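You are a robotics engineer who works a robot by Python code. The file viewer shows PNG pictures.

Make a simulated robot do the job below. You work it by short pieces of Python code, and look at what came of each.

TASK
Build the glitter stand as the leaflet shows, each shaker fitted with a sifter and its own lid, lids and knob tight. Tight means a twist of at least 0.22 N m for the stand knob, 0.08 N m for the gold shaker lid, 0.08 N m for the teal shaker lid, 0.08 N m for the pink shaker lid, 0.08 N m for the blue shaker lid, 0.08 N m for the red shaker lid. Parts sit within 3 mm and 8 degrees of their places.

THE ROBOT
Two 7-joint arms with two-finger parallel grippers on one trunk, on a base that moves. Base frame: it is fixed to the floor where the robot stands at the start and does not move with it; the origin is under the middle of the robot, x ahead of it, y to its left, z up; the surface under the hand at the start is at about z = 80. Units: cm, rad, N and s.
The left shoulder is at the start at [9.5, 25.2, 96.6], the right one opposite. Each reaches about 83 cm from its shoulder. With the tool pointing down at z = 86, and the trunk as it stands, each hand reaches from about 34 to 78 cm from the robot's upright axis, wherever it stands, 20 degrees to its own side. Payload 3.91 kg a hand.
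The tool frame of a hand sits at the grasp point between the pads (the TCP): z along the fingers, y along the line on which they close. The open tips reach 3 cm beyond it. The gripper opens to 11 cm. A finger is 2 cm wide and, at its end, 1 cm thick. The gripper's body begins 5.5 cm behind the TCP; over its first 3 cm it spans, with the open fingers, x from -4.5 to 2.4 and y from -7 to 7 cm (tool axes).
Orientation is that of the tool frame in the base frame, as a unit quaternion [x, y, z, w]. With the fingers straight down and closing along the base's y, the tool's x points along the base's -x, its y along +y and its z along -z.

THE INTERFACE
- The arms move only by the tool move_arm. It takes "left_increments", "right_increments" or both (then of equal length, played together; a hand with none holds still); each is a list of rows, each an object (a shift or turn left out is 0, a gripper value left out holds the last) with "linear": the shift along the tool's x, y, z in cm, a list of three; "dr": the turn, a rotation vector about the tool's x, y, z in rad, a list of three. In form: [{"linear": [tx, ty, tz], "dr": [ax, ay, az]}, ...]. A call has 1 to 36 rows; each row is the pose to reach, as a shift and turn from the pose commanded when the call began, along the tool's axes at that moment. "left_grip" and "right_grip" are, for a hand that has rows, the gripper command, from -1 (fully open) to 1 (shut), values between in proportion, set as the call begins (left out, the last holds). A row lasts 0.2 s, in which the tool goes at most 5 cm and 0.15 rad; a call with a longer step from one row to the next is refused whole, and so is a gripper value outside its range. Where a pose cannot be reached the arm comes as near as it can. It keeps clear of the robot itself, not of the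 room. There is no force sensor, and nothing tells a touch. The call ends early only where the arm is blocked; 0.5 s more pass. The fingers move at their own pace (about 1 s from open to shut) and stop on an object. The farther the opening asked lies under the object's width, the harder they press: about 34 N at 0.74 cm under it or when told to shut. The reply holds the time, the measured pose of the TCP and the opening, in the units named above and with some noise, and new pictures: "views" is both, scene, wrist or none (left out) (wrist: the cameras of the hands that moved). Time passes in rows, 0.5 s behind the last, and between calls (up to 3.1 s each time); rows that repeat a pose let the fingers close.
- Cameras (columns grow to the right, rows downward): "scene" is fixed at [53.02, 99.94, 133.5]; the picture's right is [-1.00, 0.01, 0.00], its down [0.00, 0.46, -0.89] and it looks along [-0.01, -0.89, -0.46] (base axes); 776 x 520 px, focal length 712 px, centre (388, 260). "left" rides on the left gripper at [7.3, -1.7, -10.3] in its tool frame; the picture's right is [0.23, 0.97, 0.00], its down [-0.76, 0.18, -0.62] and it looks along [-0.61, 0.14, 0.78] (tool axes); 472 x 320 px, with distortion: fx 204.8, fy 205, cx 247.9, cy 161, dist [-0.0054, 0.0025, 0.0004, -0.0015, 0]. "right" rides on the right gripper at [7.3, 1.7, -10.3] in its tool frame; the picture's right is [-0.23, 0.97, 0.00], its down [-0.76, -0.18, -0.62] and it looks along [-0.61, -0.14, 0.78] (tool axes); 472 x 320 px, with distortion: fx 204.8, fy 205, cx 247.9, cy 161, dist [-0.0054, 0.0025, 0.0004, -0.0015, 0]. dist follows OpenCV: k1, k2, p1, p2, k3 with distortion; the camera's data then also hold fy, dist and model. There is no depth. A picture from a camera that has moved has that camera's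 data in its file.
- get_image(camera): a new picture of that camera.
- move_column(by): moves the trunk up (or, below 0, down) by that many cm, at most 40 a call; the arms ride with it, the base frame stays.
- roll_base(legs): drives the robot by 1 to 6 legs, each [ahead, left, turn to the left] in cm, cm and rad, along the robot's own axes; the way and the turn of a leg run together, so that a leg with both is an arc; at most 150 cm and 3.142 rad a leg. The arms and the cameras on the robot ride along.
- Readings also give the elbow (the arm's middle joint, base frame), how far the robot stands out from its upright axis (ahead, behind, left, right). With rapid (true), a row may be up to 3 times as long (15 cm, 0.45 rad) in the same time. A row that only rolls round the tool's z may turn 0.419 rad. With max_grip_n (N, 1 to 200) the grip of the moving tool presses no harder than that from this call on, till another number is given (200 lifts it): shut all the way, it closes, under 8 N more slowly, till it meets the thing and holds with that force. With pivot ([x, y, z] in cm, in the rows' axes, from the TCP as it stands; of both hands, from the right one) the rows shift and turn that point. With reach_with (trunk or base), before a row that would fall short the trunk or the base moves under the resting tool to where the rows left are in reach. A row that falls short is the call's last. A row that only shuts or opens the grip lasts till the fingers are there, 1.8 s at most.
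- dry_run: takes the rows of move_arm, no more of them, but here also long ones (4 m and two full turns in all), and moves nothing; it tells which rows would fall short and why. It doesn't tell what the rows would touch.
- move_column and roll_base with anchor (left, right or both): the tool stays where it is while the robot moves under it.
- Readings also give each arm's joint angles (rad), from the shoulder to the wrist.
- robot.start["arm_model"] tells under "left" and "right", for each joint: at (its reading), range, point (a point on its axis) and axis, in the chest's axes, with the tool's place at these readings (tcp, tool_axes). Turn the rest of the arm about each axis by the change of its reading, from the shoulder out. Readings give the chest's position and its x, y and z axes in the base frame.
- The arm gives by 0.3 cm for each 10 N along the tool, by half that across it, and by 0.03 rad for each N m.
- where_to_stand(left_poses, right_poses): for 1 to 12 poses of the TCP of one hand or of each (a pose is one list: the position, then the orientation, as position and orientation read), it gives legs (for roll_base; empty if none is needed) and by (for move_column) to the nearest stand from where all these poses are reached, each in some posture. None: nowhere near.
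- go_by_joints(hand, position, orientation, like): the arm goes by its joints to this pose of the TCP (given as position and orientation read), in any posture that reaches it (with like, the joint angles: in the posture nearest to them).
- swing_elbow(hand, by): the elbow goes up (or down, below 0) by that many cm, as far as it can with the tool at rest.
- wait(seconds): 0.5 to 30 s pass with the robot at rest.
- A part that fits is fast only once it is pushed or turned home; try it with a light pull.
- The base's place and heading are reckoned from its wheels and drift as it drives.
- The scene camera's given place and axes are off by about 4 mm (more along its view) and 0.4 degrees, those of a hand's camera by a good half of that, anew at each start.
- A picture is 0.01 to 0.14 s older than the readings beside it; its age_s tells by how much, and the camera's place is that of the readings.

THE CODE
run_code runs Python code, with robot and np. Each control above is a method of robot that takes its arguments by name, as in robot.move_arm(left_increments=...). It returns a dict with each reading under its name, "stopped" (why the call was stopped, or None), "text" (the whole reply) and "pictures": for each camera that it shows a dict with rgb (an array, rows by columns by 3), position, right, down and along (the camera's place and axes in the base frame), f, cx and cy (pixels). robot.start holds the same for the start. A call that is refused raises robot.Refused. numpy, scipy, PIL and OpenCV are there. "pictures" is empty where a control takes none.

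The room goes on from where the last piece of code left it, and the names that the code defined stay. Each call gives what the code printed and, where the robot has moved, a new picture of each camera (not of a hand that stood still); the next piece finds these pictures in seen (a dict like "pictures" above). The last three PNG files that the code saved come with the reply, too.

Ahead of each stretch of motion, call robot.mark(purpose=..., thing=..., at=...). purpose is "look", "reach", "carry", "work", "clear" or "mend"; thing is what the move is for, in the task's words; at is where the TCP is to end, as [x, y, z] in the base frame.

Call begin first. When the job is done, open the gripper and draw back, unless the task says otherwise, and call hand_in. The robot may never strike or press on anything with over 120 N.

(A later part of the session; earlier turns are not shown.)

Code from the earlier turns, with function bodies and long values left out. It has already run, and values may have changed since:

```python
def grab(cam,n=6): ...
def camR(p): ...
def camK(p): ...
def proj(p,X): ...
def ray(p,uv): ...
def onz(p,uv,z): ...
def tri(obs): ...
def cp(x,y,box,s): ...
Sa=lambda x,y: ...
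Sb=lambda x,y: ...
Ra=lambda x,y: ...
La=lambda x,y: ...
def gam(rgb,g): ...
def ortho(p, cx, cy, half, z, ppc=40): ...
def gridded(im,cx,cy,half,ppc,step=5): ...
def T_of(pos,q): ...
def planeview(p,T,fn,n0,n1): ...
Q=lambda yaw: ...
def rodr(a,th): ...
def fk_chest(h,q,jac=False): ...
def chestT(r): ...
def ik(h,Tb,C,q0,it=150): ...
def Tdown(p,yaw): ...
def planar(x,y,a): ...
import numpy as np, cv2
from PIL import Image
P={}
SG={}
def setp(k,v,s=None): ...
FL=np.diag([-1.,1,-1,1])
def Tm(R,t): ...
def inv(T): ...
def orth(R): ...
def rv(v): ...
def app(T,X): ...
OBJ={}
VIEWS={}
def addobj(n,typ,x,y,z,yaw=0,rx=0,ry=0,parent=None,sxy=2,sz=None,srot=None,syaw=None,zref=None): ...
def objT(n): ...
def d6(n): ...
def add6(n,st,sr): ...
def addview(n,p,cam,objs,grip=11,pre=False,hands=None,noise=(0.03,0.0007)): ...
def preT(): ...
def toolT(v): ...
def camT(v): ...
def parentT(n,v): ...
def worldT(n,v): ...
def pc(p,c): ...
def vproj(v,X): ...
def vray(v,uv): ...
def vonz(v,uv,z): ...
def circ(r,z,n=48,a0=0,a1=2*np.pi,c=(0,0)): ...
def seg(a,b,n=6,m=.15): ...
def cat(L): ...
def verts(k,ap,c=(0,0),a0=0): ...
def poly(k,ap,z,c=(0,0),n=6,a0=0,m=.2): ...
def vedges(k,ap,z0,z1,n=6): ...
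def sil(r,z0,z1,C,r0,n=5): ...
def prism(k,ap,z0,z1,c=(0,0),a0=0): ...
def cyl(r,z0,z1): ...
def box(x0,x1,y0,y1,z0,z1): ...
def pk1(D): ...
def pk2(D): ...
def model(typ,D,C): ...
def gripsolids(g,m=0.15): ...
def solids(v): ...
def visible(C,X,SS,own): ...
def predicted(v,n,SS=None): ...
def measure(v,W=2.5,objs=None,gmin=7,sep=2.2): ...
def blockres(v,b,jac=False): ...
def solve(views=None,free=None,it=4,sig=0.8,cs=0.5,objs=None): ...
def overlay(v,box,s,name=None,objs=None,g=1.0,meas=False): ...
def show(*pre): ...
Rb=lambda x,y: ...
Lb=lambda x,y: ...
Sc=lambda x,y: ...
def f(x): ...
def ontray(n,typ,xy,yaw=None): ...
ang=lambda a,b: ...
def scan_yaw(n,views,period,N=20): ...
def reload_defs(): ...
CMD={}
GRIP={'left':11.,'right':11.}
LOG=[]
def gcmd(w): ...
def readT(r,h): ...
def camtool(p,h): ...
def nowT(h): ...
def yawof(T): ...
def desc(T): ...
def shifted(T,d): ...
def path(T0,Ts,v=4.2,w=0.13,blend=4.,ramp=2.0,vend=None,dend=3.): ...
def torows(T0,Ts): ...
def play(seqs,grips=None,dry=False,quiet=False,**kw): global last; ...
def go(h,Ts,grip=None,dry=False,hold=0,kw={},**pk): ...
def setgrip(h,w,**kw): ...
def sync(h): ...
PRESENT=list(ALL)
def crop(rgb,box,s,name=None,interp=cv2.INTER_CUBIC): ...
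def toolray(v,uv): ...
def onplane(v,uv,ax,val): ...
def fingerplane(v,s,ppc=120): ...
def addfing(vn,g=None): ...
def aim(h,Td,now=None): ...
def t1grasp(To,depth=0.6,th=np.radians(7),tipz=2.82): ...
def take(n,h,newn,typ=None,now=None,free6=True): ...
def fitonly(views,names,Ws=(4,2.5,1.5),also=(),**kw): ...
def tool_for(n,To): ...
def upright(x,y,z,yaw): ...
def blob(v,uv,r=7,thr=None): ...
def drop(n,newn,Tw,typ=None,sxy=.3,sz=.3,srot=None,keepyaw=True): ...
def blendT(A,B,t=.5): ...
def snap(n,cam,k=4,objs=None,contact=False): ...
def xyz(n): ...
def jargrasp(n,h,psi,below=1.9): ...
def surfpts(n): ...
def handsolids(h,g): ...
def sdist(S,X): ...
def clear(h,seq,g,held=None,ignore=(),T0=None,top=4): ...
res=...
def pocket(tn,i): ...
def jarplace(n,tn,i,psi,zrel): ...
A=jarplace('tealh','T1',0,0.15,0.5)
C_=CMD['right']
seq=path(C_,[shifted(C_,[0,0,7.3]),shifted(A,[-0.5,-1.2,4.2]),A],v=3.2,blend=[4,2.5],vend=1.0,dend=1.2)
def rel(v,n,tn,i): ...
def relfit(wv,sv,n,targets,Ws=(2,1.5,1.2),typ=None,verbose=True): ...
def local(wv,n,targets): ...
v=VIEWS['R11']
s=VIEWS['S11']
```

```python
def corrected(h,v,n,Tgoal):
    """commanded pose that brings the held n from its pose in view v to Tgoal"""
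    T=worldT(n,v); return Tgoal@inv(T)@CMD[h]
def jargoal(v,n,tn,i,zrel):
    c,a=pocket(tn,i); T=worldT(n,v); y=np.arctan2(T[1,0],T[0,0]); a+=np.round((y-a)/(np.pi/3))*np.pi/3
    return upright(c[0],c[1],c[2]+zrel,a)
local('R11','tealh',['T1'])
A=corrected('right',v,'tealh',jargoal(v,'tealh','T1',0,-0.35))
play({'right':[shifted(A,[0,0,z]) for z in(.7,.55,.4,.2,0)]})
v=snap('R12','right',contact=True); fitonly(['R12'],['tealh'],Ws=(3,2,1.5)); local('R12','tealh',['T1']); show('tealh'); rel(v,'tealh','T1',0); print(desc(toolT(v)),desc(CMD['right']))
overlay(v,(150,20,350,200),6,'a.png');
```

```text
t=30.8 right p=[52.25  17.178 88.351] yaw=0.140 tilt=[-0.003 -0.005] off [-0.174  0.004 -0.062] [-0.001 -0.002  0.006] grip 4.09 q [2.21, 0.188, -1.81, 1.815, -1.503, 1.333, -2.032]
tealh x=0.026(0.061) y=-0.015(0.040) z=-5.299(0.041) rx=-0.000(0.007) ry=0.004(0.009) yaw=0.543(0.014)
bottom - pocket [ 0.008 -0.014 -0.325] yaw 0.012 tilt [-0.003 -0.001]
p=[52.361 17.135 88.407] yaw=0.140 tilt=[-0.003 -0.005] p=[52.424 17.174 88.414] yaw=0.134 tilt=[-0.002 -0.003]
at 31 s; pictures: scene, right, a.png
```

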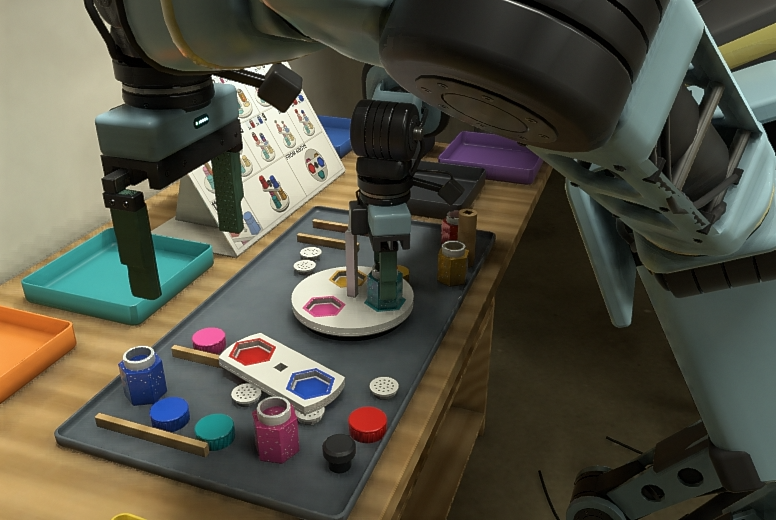

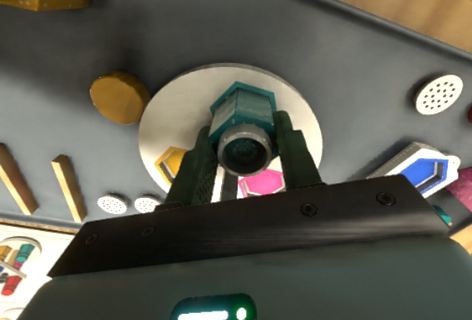

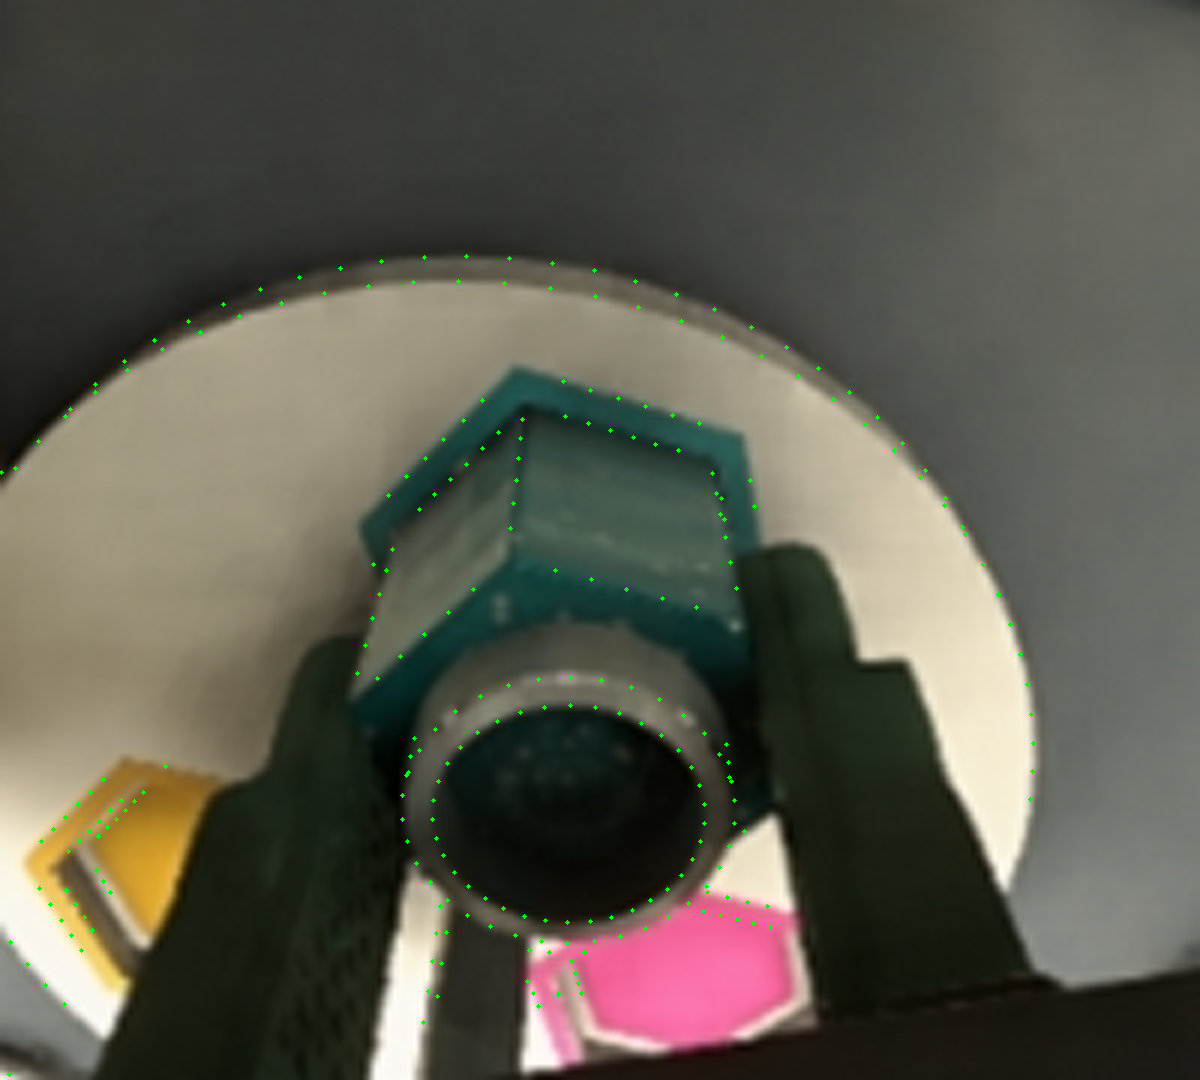

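```python
C_=CMD['right']; play({'right':[shifted(C_,[0,0,-z]) for z in(.25,.5,.7)]})
v=snap('R13','right',contact=True); fitonly(['R13'],['tealh'],Ws=(3,2,1.5)); local('R13','tealh',['T1']); show('tealh'); rel(v,'tealh','T1',0); print(desc(toolT(v)),desc(CMD['right']))
s=snap('S13','scene'); s['skip'].add('tealh'); relfit('R13','S13','tealh',['T1']); rel(v,'tmp','T1',0); s['hands']['right']=(toolT(v),4.1); overlay(s,(330,240,430,340),10,'b.png');
```

```text
t=31.5 right p=[52.379 17.128 88.178] yaw=0.140 tilt=[-0.002 -0.002] off [-0.045 -0.046  0.464] [0.    0.001 0.005] grip 4.09 q [2.201, 0.188, -1.813, 1.812, -1.508, 1.328, -2.033]
tealh x=0.043(0.062) y=-0.018(0.040) z=-5.308(0.041) rx=-0.000(0.007) ry=0.002(0.009) yaw=0.538(0.016)
bottom - pocket [ 0.016 -0.032 -0.665] yaw 0.008 tilt [-0.002  0.   ]
p=[52.368 17.111 88.076] yaw=0.140 tilt=[-0.001 -0.002] p=[52.424 17.174 87.714] yaw=0.134 tilt=[-0.002 -0.003]
{'R13': (226, 0.18), 'S13': (262, 0.12)}
tmp x=52.449(0.031) y=17.086(0.029) z=82.770(0.031) rx=-0.003(0.005) ry=-0.003(0.006) yaw=0.666(0.011)
bottom - pocket [ 0.041 -0.038 -0.663] yaw -0.004 tilt [-0.003 -0.003]
at 32 s; pictures: scene, right, b.png
```

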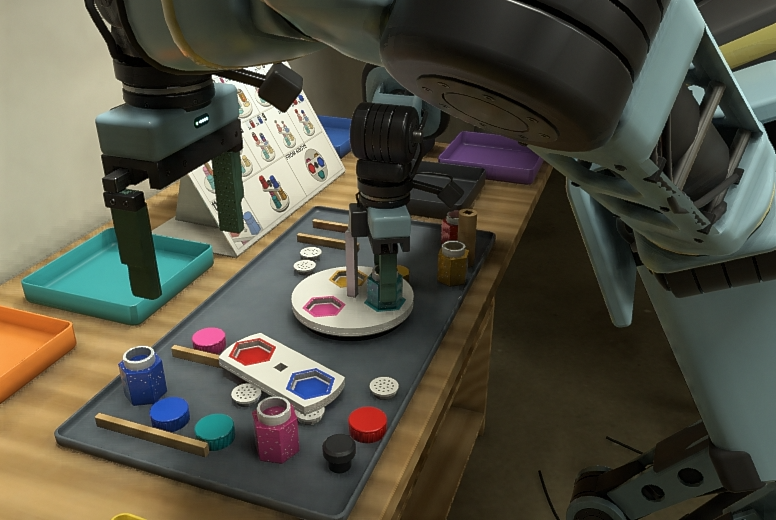

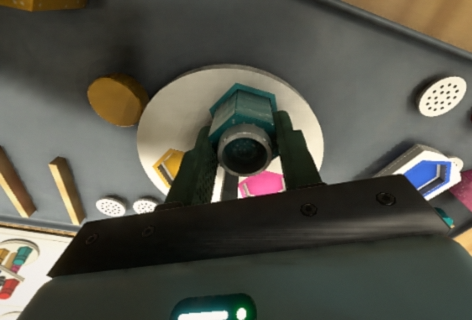

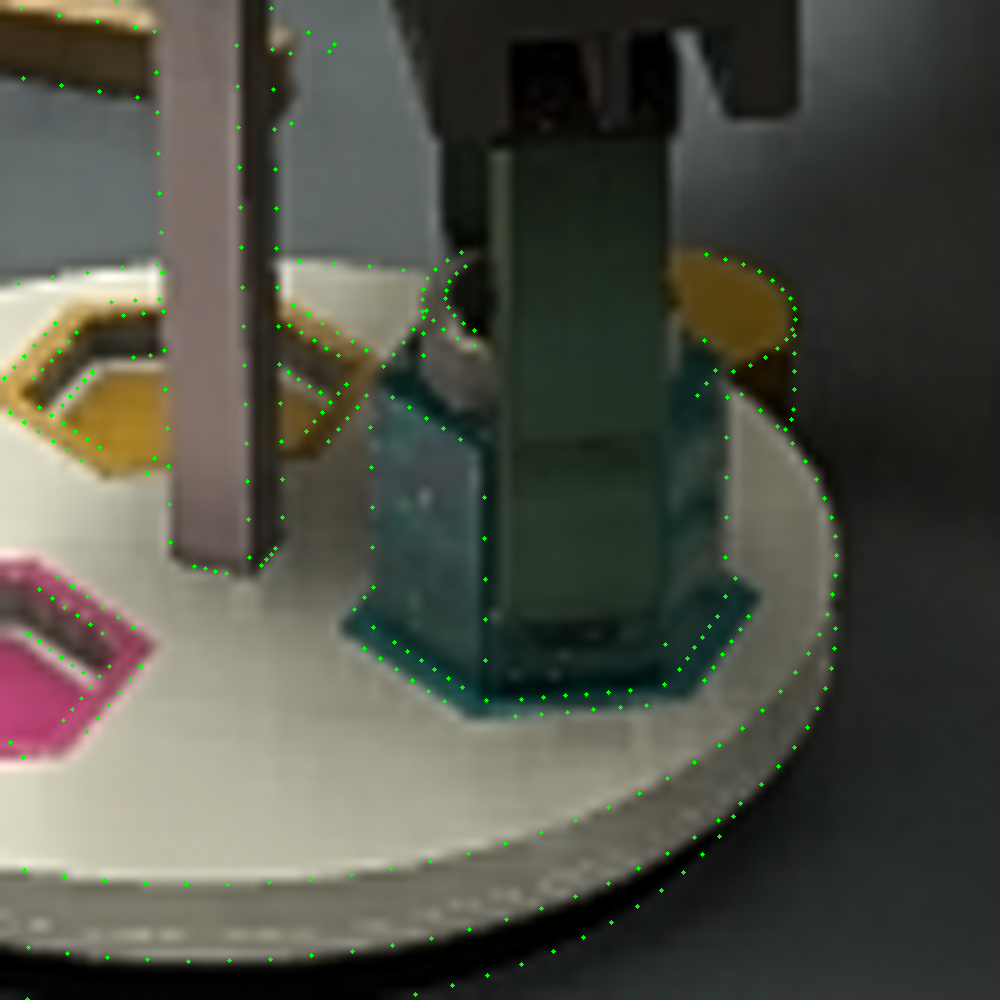

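```python
SEAT=-0.665
def seatjar(n,newn,tn,i):
    c,a=pocket(tn,i); drop(n,newn,upright(c[0],c[1],c[2]+SEAT,a),sxy=.05,sz=.1); SG[newn+'.yaw']=.02
def release(h,w,up=.35,thing=''):
    C_=CMD[h]; robot.mark(purpose='clear',thing=thing,at=(C_[:3,3]+[0,0,up]).round(1).tolist())
    play({h:[shifted(C_,[0,0,up*.7]),shifted(C_,[0,0,up])]},{h:w},quiet=True)
    if abs(GRIP[h]-w)>.35: print('slow grip',GRIP[h]); play({h:[CMD[h]]},{h:w},quiet=True)
    print('opened',GRIP[h])
seatjar('tealh','tealP','T1',0)
for n in('S11','S13'): VIEWS[n]['blocks']=[]
G=jargrasp('gold','right',0.27); C_=shifted(CMD['right'],[0,0,.35])
seq=path(C_,[shifted(C_,[0,0,6]),shifted(G,[0,0,7.8]),G],v=3.6,blend=[2.5,3],vend=1.3,dend=2.5)
cl=clear('right',seq,6.0,T0=C_); print(cl)
if cl[0][0]>0.6:
    release('right',6.0,thing='teal shaker')
    robot.mark(purpose='reach',thing='gold shaker',at=G[:3,3].round(1).tolist())
    play({'right':seq})
    v=snap('R14','right'); print(fitonly(['R14'],[],Ws=(3,1.5))); solve(); show('vR14','gold','tealP'); print('jar in hand frame',desc(inv(toolT(v)@FL)@objT('gold')@FL))
    overlay(v,(60,0,472,220),3,'a.png')
```

```text
[(0.84, 'tealP', 'tip', 0), (0.89, 'gold', 'tip', 9), (1.17, 'base', 'rail', 0), (1.28, 'spc', 'fing', 8)]
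opened 6.01
t=34.9 right p=[41.96   6.205 86.006] yaw=0.261 tilt=[-0.003 -0.001] off [-0.144  0.055 -0.132] [-0.003 -0.001 -0.005] grip 6.01 q [2.19, 0.616, -1.911, 2.269, -1.676, 1.304, -2.105]
{'R14': (306, 0.21)}
vR14 t0=0.063(0.034) r0=0.000(0.001) t1=-0.048(0.033) r1=0.000(0.001) t2=0.035(0.024) r2=-0.000(0.001)
gold x=42.067(0.051) y=6.178(0.051) yaw=0.788(0.008)
tealP x=52.408(0.000) y=17.123(0.000) z=82.768(0.000) yaw=2.764(0.000)
jar in hand frame p=[ 0.117  0.046 -5.265] yaw=0.527 tilt=[ 0.004 -0.   ]
at 35 s; pictures: scene, right, a.png
```

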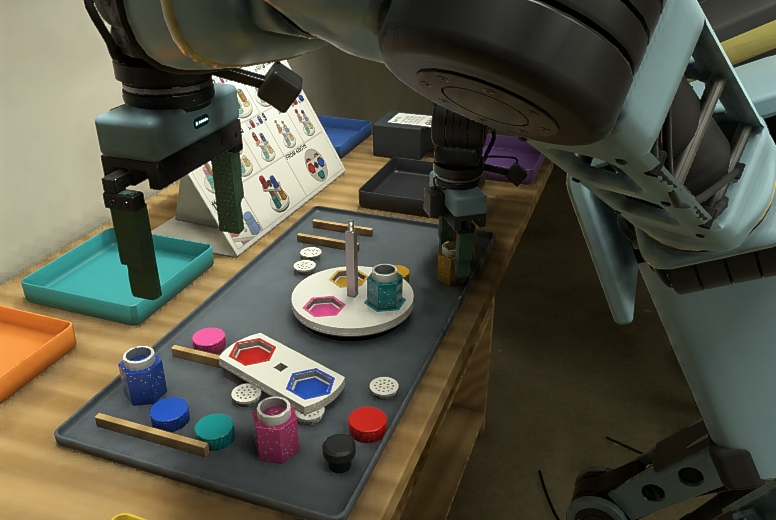

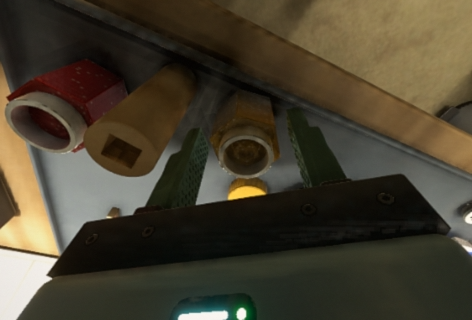

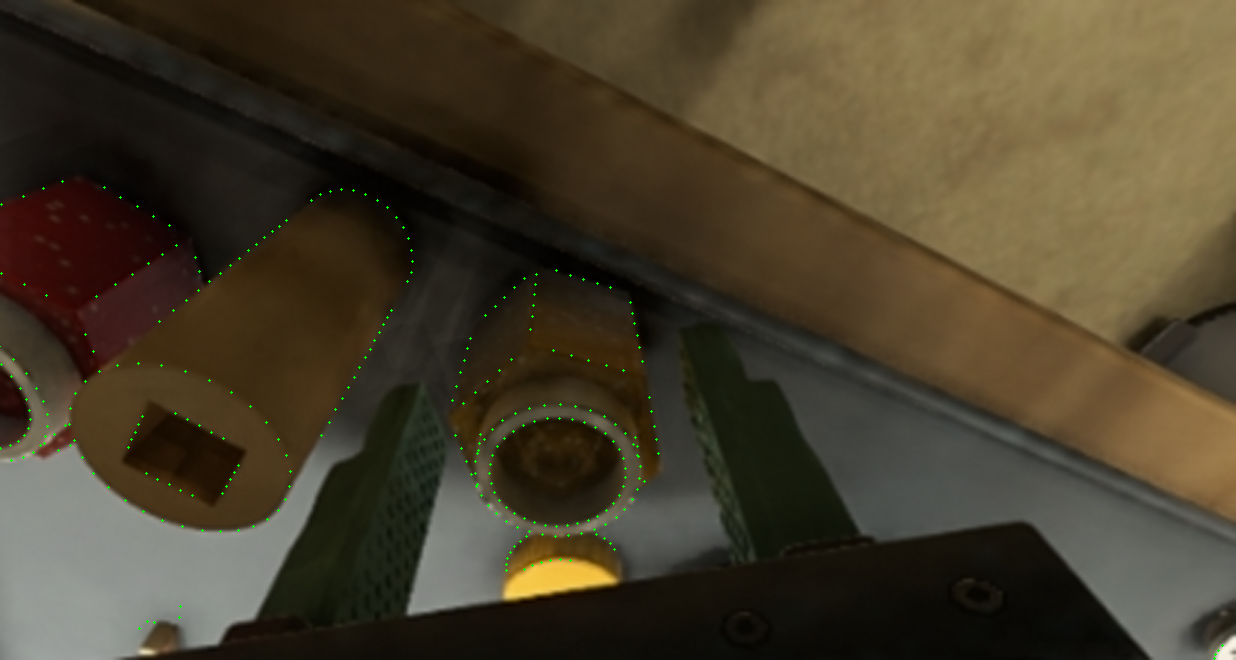

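```python
setgrip('right',0); take('gold','right','goldh',now=toolT(VIEWS['R14']))
A=jarplace('goldh','T1',2,-0.9,0.4); print(desc(A))
C_=CMD['right']; W1=shifted(C_,[0.3,0,5.6]); W2=shifted(A,[-0.8,-1.6,3.2]); seq=path(C_,[W1,W2,A],v=3.2,w=.14,blend=[3,2.0],vend=1.0,dend=1.2)
cl=clear('right',seq,4.2,'goldh'); print(cl); d=play({'right':seq},dry=True); print(d)
if cl[0][0]>0.3 and cl[1][0]>0.7 and 'every' in d:
    robot.mark(purpose='carry',thing='gold shaker',at=(A[:3,3]-[0,0,1.1]).round(1).tolist())
    play({'right':seq})
    v=snap('R15','right'); print(fitonly(['R15'],['goldh'],Ws=(3,2,1.5))); local('R15','goldh',['T1','tealP']); show('vR15','goldh'); rel(v,'goldh','T1',2)
    s=snap('S15','scene'); s['skip'].add('goldh'); relfit('R15','S15','goldh',['T1','tealP']); rel(v,'tmp','T1',2)
    overlay(v,(130,0,380,200),5,'a.png'); s['hands']['right']=(toolT(v),4.1); overlay(s,(300,210,400,310),9,'b.png')
```

```text
t=36.0 right p=[41.966  6.207 86.03 ] yaw=0.261 tilt=[-0.003 -0.002] off [-0.138  0.058 -0.107] [-0.003 -0.002 -0.005] grip 4.1 q [2.19, 0.618, -1.911, 2.271, -1.677, 1.304, -2.107]
p=[57.444 10.682 89.125] yaw=-0.903 tilt=[-0.002  0.003]
[(0.39, 'T1', 'held', 13), (1.23, 'base', 'rail', 13), (1.41, 'spc', 'fing', 0), (2.99, 'tealP', 'held', 13)]
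every row is in reach
t=39.1 right p=[57.514 10.654 89.105] yaw=-0.900 tilt=[-0.002  0.009] off [ 0.07  -0.028 -0.019] [0.    0.006 0.003] grip 0.0 q [2.211, 0.272, -1.834, 1.646, -1.45, 1.342, -1.251]
{'R15': (377, 0.24)}
vR15 t0=0.016(0.008) r0=-0.000(0.001) t1=-0.032(0.009) r1=-0.000(0.001) t2=0.040(0.016) r2=0.000(0.001)
goldh x=-0.068(0.046) y=0.150(0.046) z=-5.252(0.130) rx=-0.004(0.011) ry=0.022(0.009) yaw=0.501(0.036)
bottom - pocket [-0.051  0.184  0.36 ] yaw -0.023 tilt [0.013 0.025]
{'R15': (209, 0.2), 'S15': (284, 0.12)}
tmp x=57.518(0.033) y=10.791(0.046) z=83.750(0.086) rx=0.015(0.008) ry=0.025(0.007) yaw=-0.399(0.017)
bottom - pocket [-0.018  0.184  0.291] yaw -0.023 tilt [0.015 0.025]
at 39 s; pictures: scene, right, a.png, b.png
```

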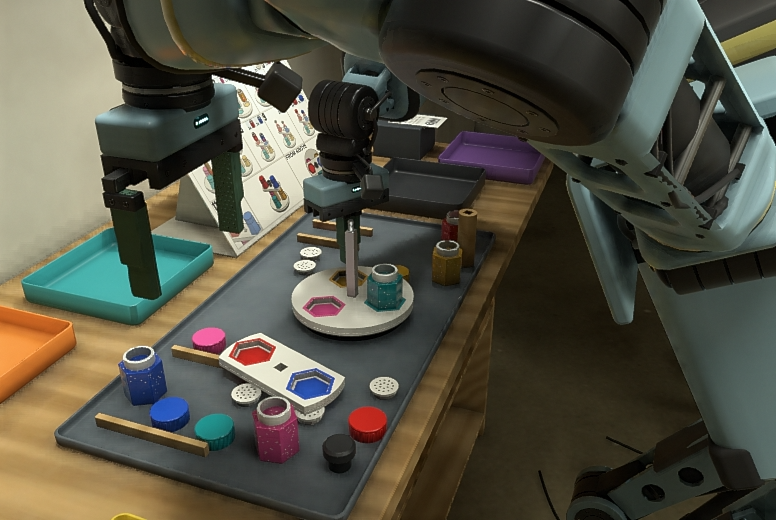

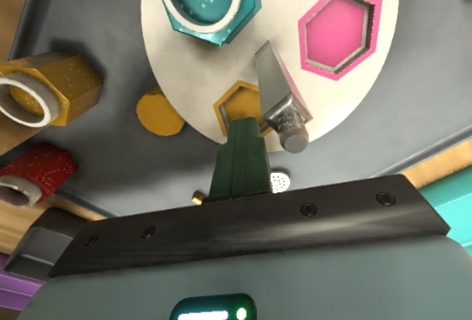

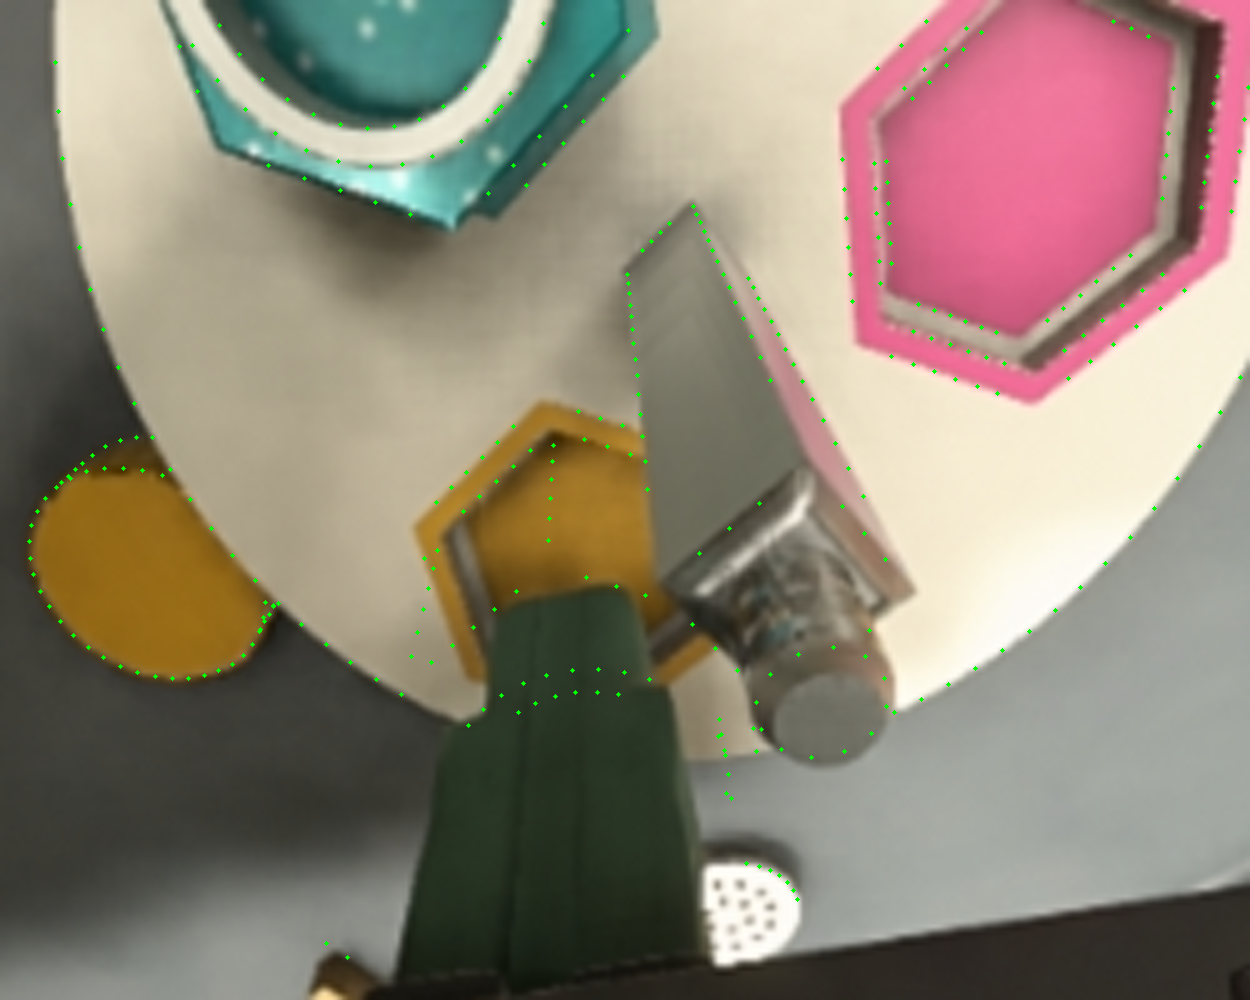

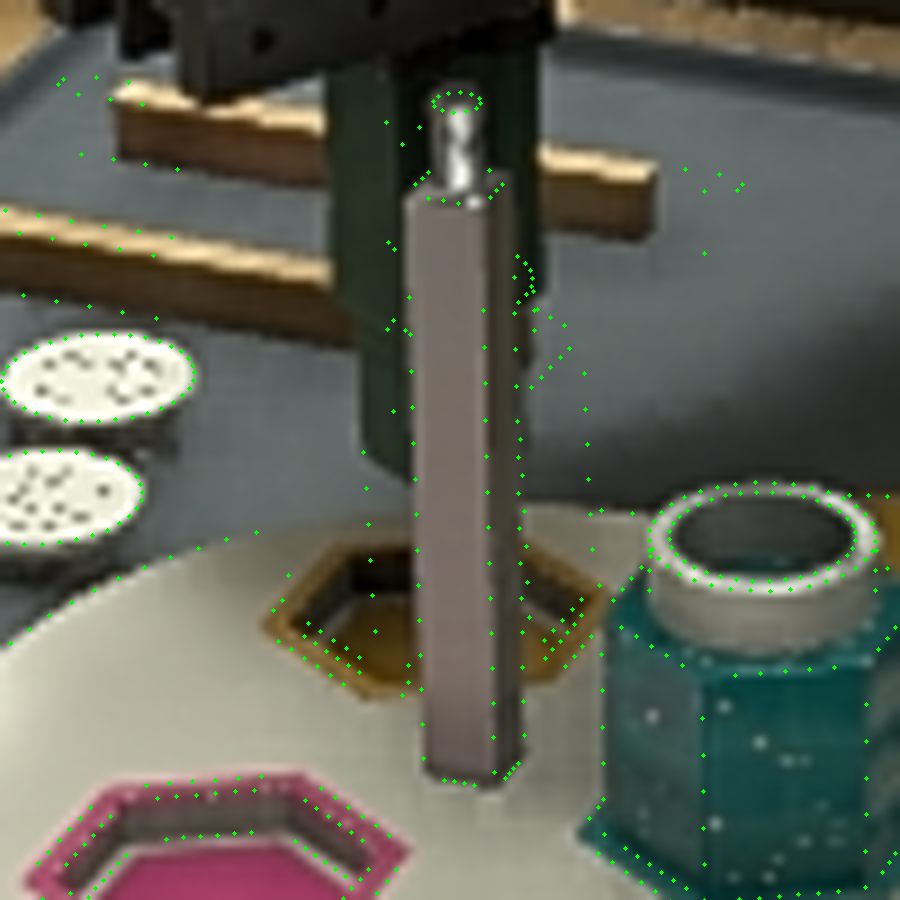

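```python
print(LOG[-1]['text']); print(LOG[-2]['text'])
PRESENT.remove('goldh')
for n in('R15','S15'): VIEWS[n]['objs'].remove('goldh'); VIEWS[n]['blocks']=[b for b in VIEWS[n]['blocks'] if b['n']!='goldh']
v=VIEWS['R15']; s=VIEWS['S15']; s['hands']['right']=(toolT(v),0.0)
crop(gam(s['p']['rgb'],.7),(400,195,500,305),10,'a.png'); crop(gam(v['p']['rgb'],.8),(0,20,200,220),5,'b.png')
print(vonz(s,(447.5,246.5),P['tray']+P['j.h']),vonz(v,(20,100),P['tray']+P['j.h']),xyz('gold'))
for T in seq[:6]: print(desc(T))
```

```text
time_s: 39.1
left_position: [68.26, 48.85, 109.53]
left_orientation: [0.176, 0.984, 0.0, -0.001]
left_grip_width: 10.99
left_joint angles: [0.068, 2.229, 0.579, 1.815, 2.154, -1.477, 0.545]
left_elbow: [47.25, 71.38, 129.87]
right_position: [57.52, 10.53, 89.07]
right_orientation: [0.436, 0.9, -0.002, -0.003]
right_grip_width: 0.0
right_joint angles: [2.211, 0.272, -1.834, 1.646, -1.45, 1.342, -1.251]
right_elbow: [38.52, -12.8, 114.57]
right joints allow a turn about the tool's z of: [4.538, -1.745]
trunk travel left (down, up): [-37.4, 14.0]
robot x, y, heading: [12.46, 30.46, -0.358]
stands out: [54.1, 29.9, 58.6, 38.0]
chest position: [17.33, 28.65, 112.24]
chest axes: [[0.8212, -0.3036, -0.4831], [0.3467, 0.938, 0.0], [0.4531, -0.1675, 0.8756]]
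time_s: 36.0
left_position: [68.26, 48.85, 109.53]
left_orientation: [0.176, 0.984, 0.0, -0.001]
left_grip_width: 10.99
left_joint angles: [0.068, 2.229, 0.579, 1.815, 2.154, -1.475, 0.545]
left_elbow: [47.25, 71.38, 129.87]
right_position: [42.23, 6.07, 86.19]
right_orientation: [-0.131, 0.991, -0.001, 0.0]
right_grip_width: 4.1
right_joint angles: [2.19, 0.618, -1.911, 2.271, -1.677, 1.304, -2.107]
right_elbow: [31.19, -21.34, 113.4]
right joints allow a turn about the tool's z of: [5.061, -0.873]
trunk travel left (down, up): [-37.4, 14.0]
robot x, y, heading: [12.46, 30.46, -0.358]
stands out: [51.0, 29.9, 58.6, 49.3]
chest position: [17.32, 28.65, 112.26]
chest axes: [[0.8213, -0.3036, -0.483], [0.3467, 0.938, 0.0], [0.453, -0.1675, 0.8756]]
[42.969  6.523 86.35 ] [43.032  6.324 86.35 ] [42.067  6.178 80.751]
p=[42.146  6.149 86.911] yaw=0.265 tilt=[-0.  0.]
p=[42.279  6.151 89.23 ] yaw=0.265 tilt=[-0.  0.]
p=[43.638  6.407 91.449] yaw=0.163 tilt=[-0.  0.]
p=[45.307  6.747 91.856] yaw=0.027 tilt=[-0.001  0.   ]
p=[46.959  7.087 91.925] yaw=-0.108 tilt=[-0.001  0.001]
p=[48.61   7.428 91.993] yaw=-0.244 tilt=[-0.001  0.001]
at 39 s; pictures: a.png, b.png
```

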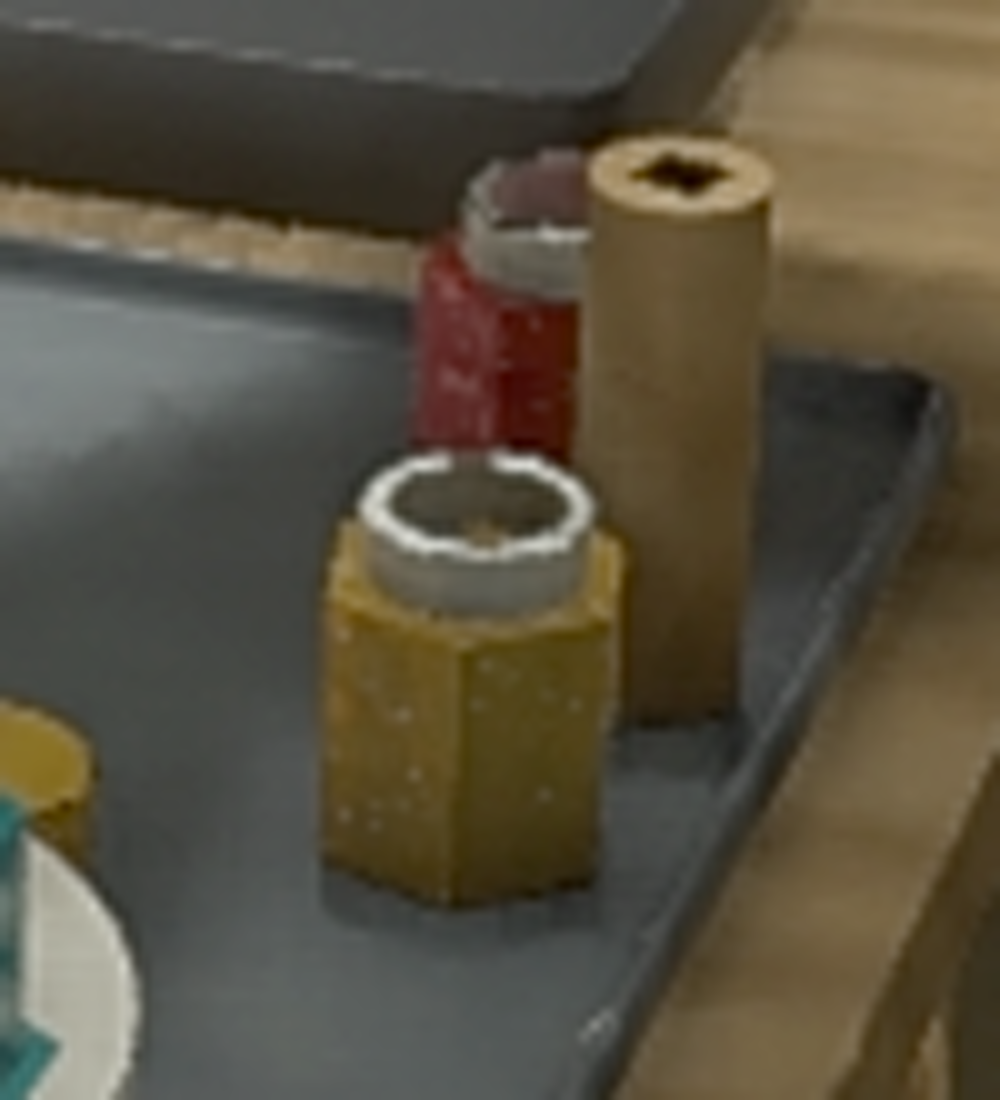

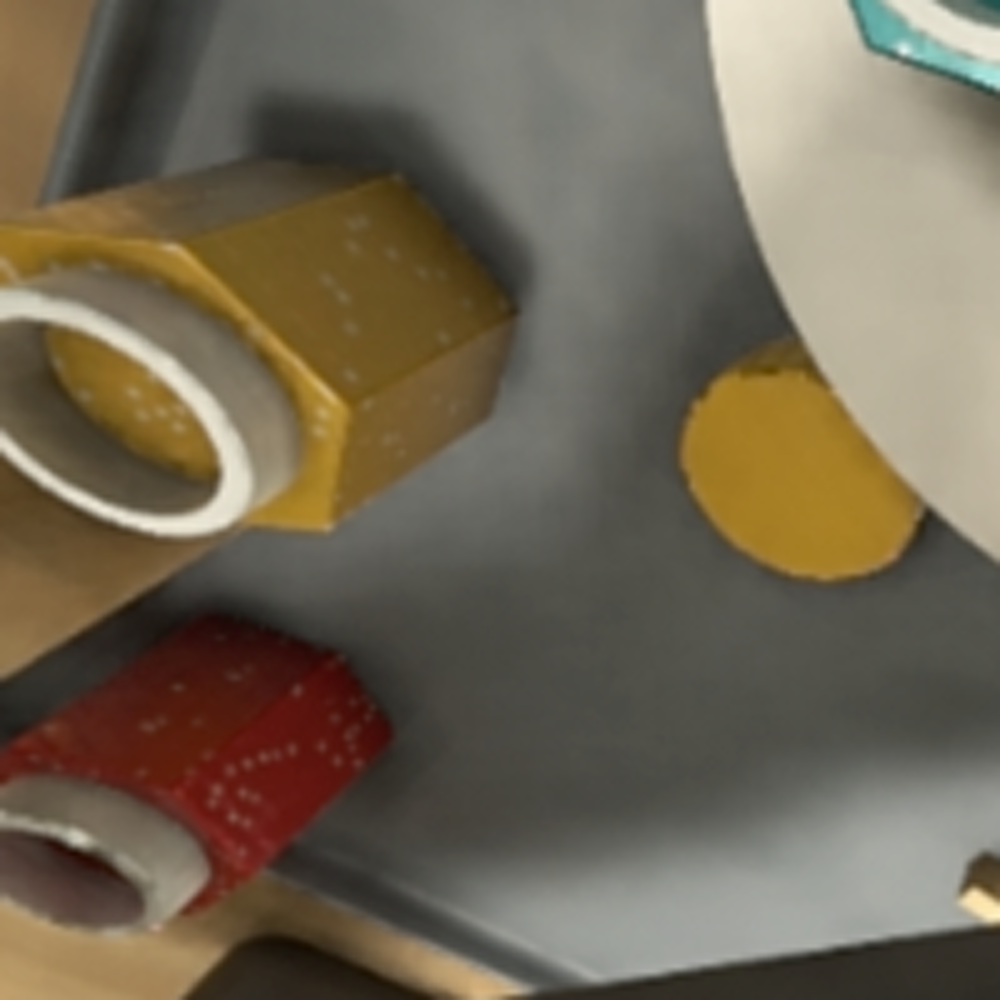

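```python
ontray('gold2','jar',(43.0,6.42),0.78); PRESENT.append('gold2')
for n in('R15','S15'): VIEWS[n]['objs'].append('gold2')
VIEWS['R15']['skip'].add(('t1','floor'))
print(scan_yaw('gold2',['R15','S15'],np.pi/3))
for W in(4,2.5,1.5):
    for n in('R15','S15'): measure(VIEWS[n],W)
    solve(cs=W/3)
show('gold2','T1','base','b','tealP')
G=jargrasp('gold2','right',0.27,below=2.7); print(desc(G)); C_=CMD['right']
seq=path(C_,[shifted(C_,[-.6,-1.5,3.4]),shifted(G,[0,0,7.6]),G],v=3.6,w=.145,blend=[2,2.5],vend=1.3,dend=2.5)
cl=clear('right',seq,6.0); print(cl)
if cl[0][0]>0.6:
    robot.mark(purpose='mend',thing='gold shaker (slipped out, grip it anew)',at=G[:3,3].round(1).tolist())
    play({'right':seq},{'right':6.0})
    v=snap('R16','right'); print(fitonly(['R16'],[],Ws=(3,1.5))); solve(); show('vR16','gold2'); print('jar in hand frame',desc(inv(toolT(v)@FL)@objT('gold2')@FL))
    overlay(v,(60,0,472,220),3,'a.png')
```

```text
(np.float64(0.890117918517108), array([7.5, 7.5, 7.2, 7. , 6.9, 6.7, 6.5, 6.4, 6.5, 6.5, 6.5, 6.5, 6.5, 6.9, 7.4, 7.4, 7.8, 8. , 7.7, 7.6], dtype=float32))
gold2 x=42.995(0.039) y=6.295(0.043) yaw=0.873(0.019)
T1 x=56.842(0.035) y=15.361(0.035) z=83.457(0.070) rx=-0.002(0.001) ry=-0.001(0.001) yaw=2.765(0.002)
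base x=56.847(0.035) y=15.389(0.035) yaw=1.203(0.009)
b h=1.335(0.015) r=7.459(0.011) s=0.595(0.004) hp=12.561(0.026) rs=0.375(0.008) hs=13.922(0.026)
tealP x=52.409(0.034) y=17.119(0.034) z=82.773(0.071) yaw=2.758(0.010)
p=[42.995  6.295 85.35 ] yaw=0.350 tilt=[-0.  0.]
[(0.89, 'gold2', 'tip', 11), (1.33, 'base', 'rail', 0), (1.92, 'spc', 'rail', 14), (3.06, 'T1', 'tip', 0)]
t=42.6 right p=[43.116  6.224 85.382] yaw=0.353 tilt=[0.    0.001] off [ 0.121 -0.071  0.032] [0.    0.001 0.004] grip 5.93 q [2.168, 0.607, -1.892, 2.232, -1.679, 1.311, -2.22]
{'R16': (221, 0.21)}
vR16 t0=0.078(0.029) r0=0.000(0.001) t1=0.007(0.030) r1=-0.000(0.001) t2=0.010(0.025) r2=0.000(0.001)
gold2 x=43.003(0.036) y=6.323(0.037) yaw=0.873(0.018)
jar in hand frame p=[ 0.042  0.084 -4.596] yaw=0.520 tilt=[-0.001 -0.001]
at 43 s; pictures: scene, right, a.png
```

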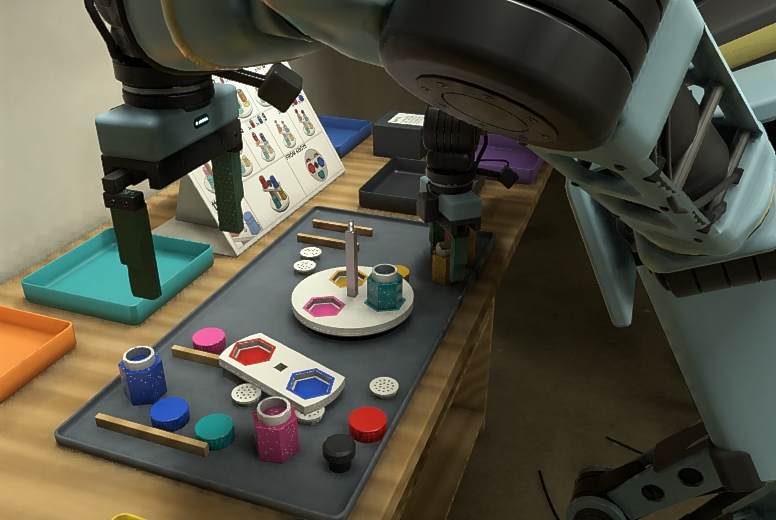

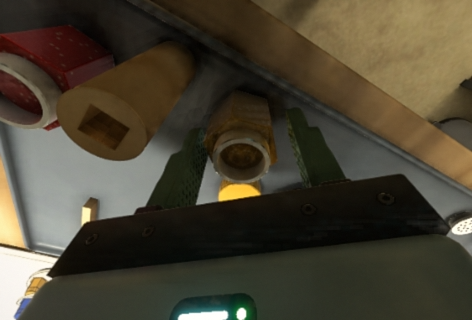

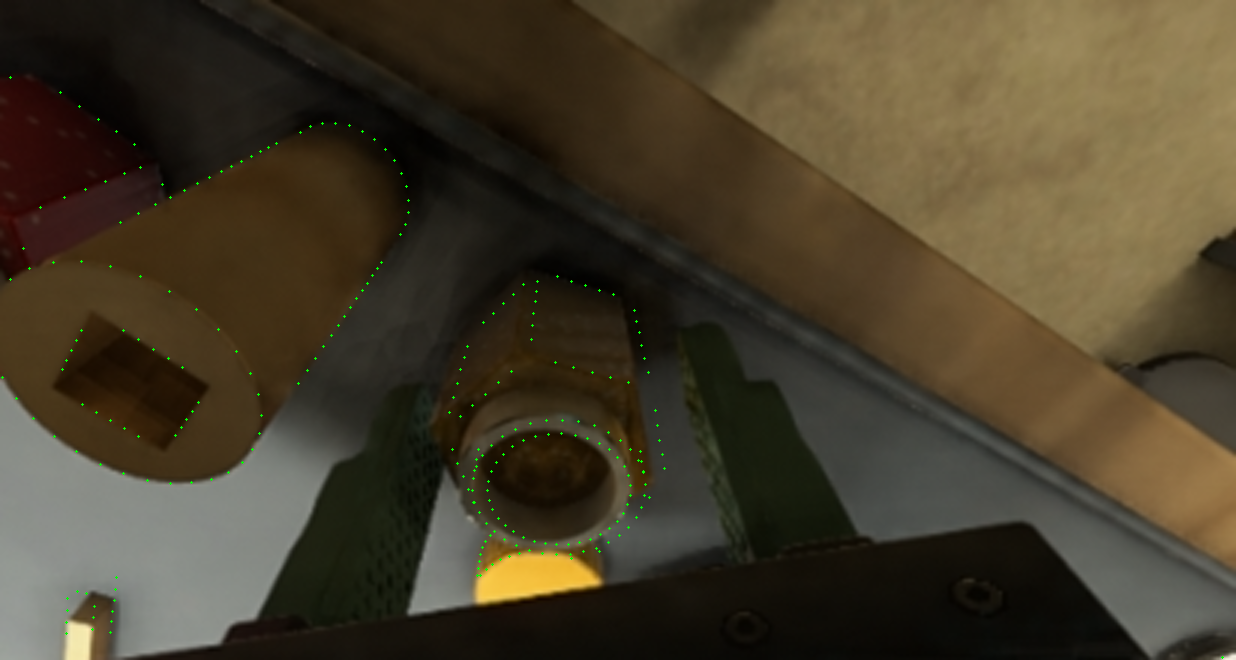

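```python
v=VIEWS['R16']; s=snap('S16','scene')
T=toolT(v); p0=xyz('gold2')+T[:3,:3]@np.array([0.05,-0.38,0]); ontray('gold3','jar',p0,0.87); PRESENT.remove('gold2'); PRESENT.append('gold3')
for a in(v,s): a['objs']=[o if o!='gold2' else 'gold3' for o in a['objs']]; a['blocks']=[]
for W in(3,2,1.5):
    for a in(v,s): measure(a,W,gmin=4)
    res=solve(cs=W/3)
show('gold3','gold2','vR16','spc'); print('jar in hand frame',desc(inv(toolT(v)@FL)@objT('gold3')@FL))
overlay(v,(170,70,320,210),7,'a.png',g=.6); 
Image.fromarray(np.hstack([overlay(s,(415,220,485,300),8,g=.6),overlay(VIEWS['S15'],(415,220,485,300),8,g=.6)])).save('b.png'); overlay(VIEWS['R15'],(0,40,120,140),9,'c.png');
```

```text
gold3 x=42.963(0.036) y=6.031(0.039) yaw=0.876(0.016)
gold2 x=43.003(0.037) y=6.315(0.041) yaw=0.873(0.019)
vR16 t0=0.078(0.029) r0=0.000(0.001) t1=0.009(0.030) r1=-0.000(0.001) t2=0.008(0.025) r2=0.000(0.001)
spc x=39.561(0.036) y=1.017(0.037) yaw=0.931(0.016)
jar in hand frame p=[-0.097 -0.178 -4.597] yaw=0.523 tilt=[-0.001 -0.001]
at 43 s; pictures: a.png, b.png, c.png
```

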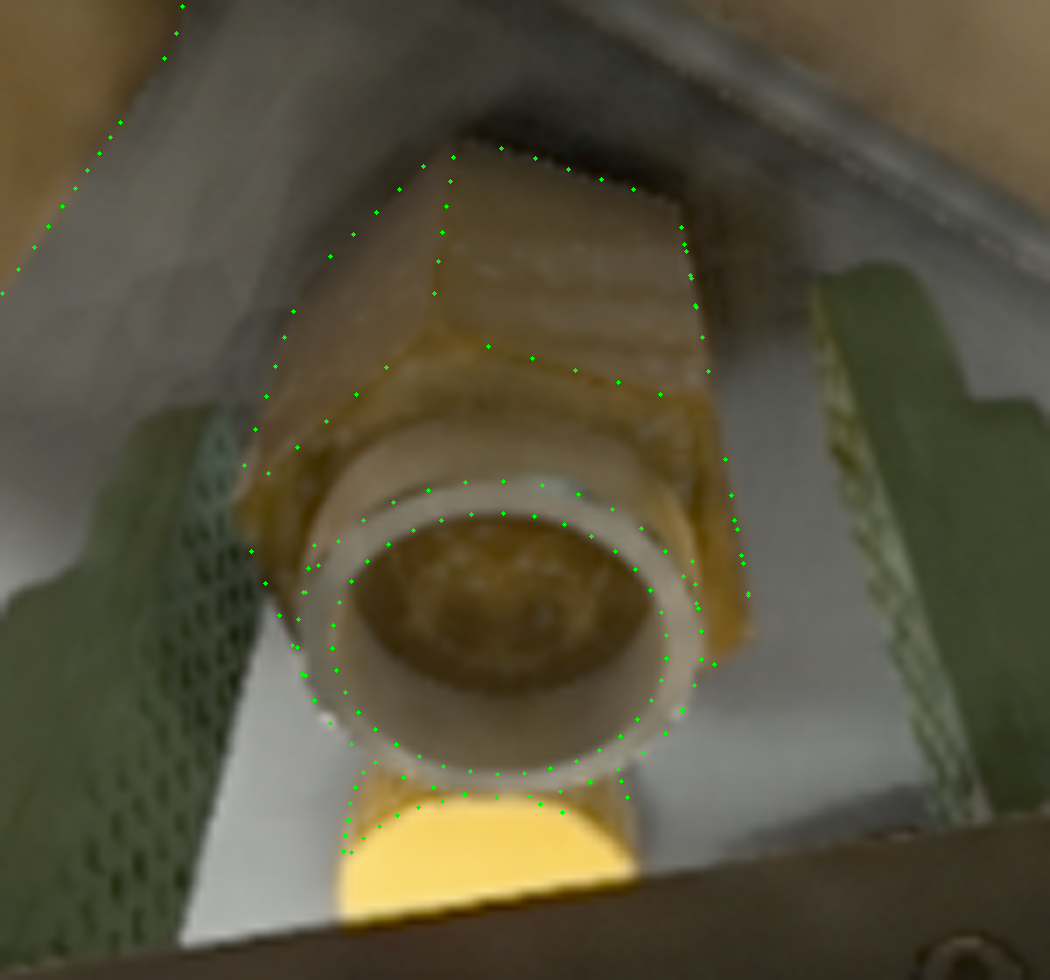

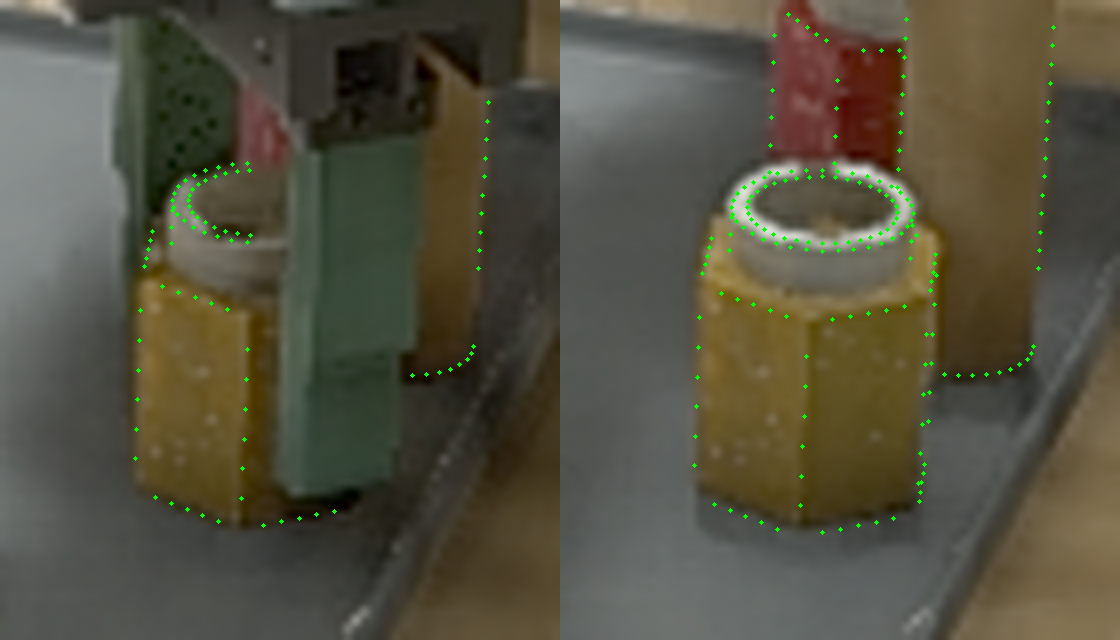

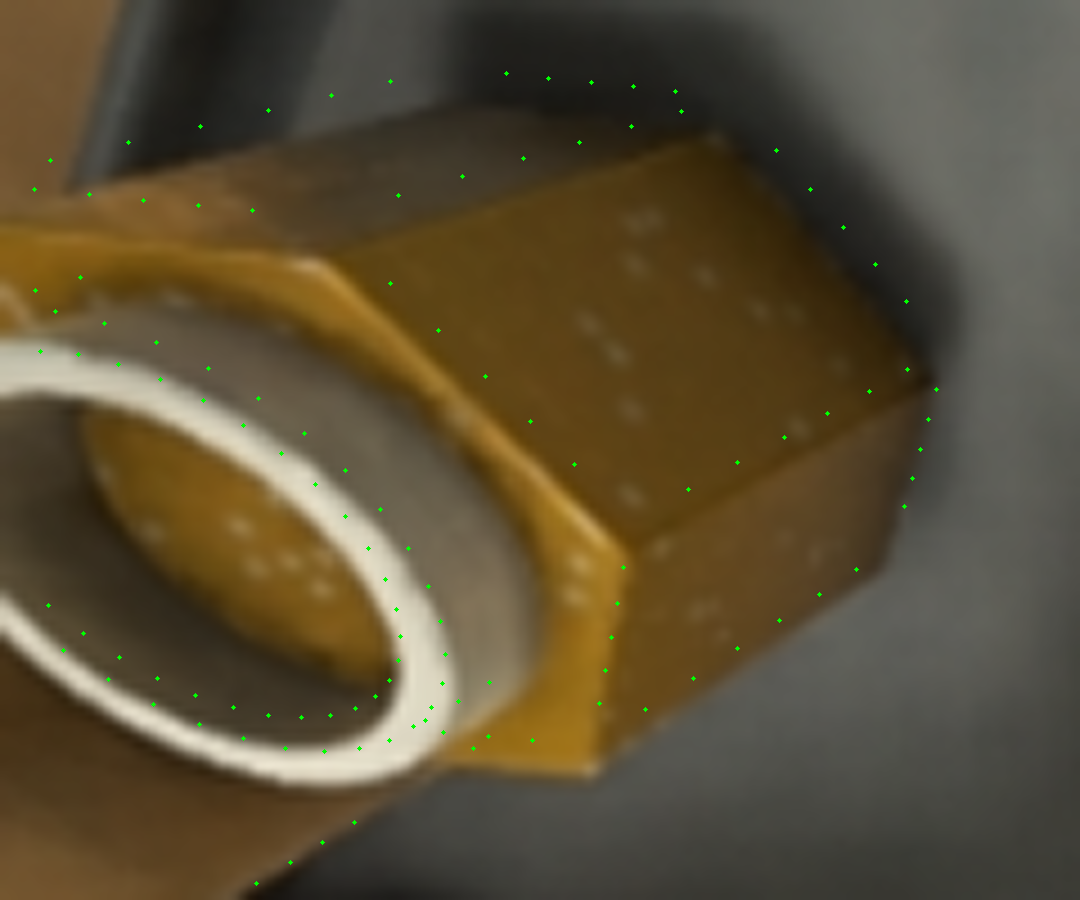

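```python
for n in('R15','S15'):
    a=VIEWS[n]; a['objs']=[o if o!='gold2' else 'gold3' for o in a['objs']]; a['blocks']=[b for b in a['blocks'] if b['n']!='gold2']; measure(a,1.5)
solve()
setgrip('right',0); take('gold3','right','goldh',now=toolT(VIEWS['R16'])); setp('goldh.y',-0.015,.1)
A=jarplace('goldh','T1',2,-0.9,0.4); print(desc(A))
robot.mark(purpose='carry',thing='gold shaker',at=(A[:3,3]-[0,0,1.1]).round(1).tolist())
go('right',[shifted(CMD['right'],[0,0,2.2])],v=1.0)
v=snap('R17','right'); print(fitonly(['R17'],['goldh'],Ws=(3,2,1.5),gmin=4)); show('goldh'); overlay(v,(170,70,320,210),7,'a.png',g=.6);
```

```text
t=43.6 right p=[43.115  6.235 85.372] yaw=0.353 tilt=[0.    0.001] off [ 0.121 -0.06   0.022] [0.    0.001 0.004] grip 4.12 q [2.168, 0.606, -1.892, 2.232, -1.681, 1.311, -2.22]
p=[57.621 10.54  88.468] yaw=-0.893 tilt=[ 0.001 -0.   ]
t=45.1 right p=[42.984  6.271 87.51 ] yaw=0.353 tilt=[0.    0.001] off [-0.011 -0.023 -0.04 ] [0.    0.001 0.004] grip 4.12 q [2.215, 0.611, -1.869, 2.246, -1.618, 1.33, -2.225]
{'R17': (356, 0.18)}
goldh x=-0.094(0.044) y=-0.000(0.042) z=-4.615(0.039) rx=0.002(0.008) ry=0.002(0.007) yaw=0.507(0.025)
at 45 s; pictures: scene, right, a.png
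```

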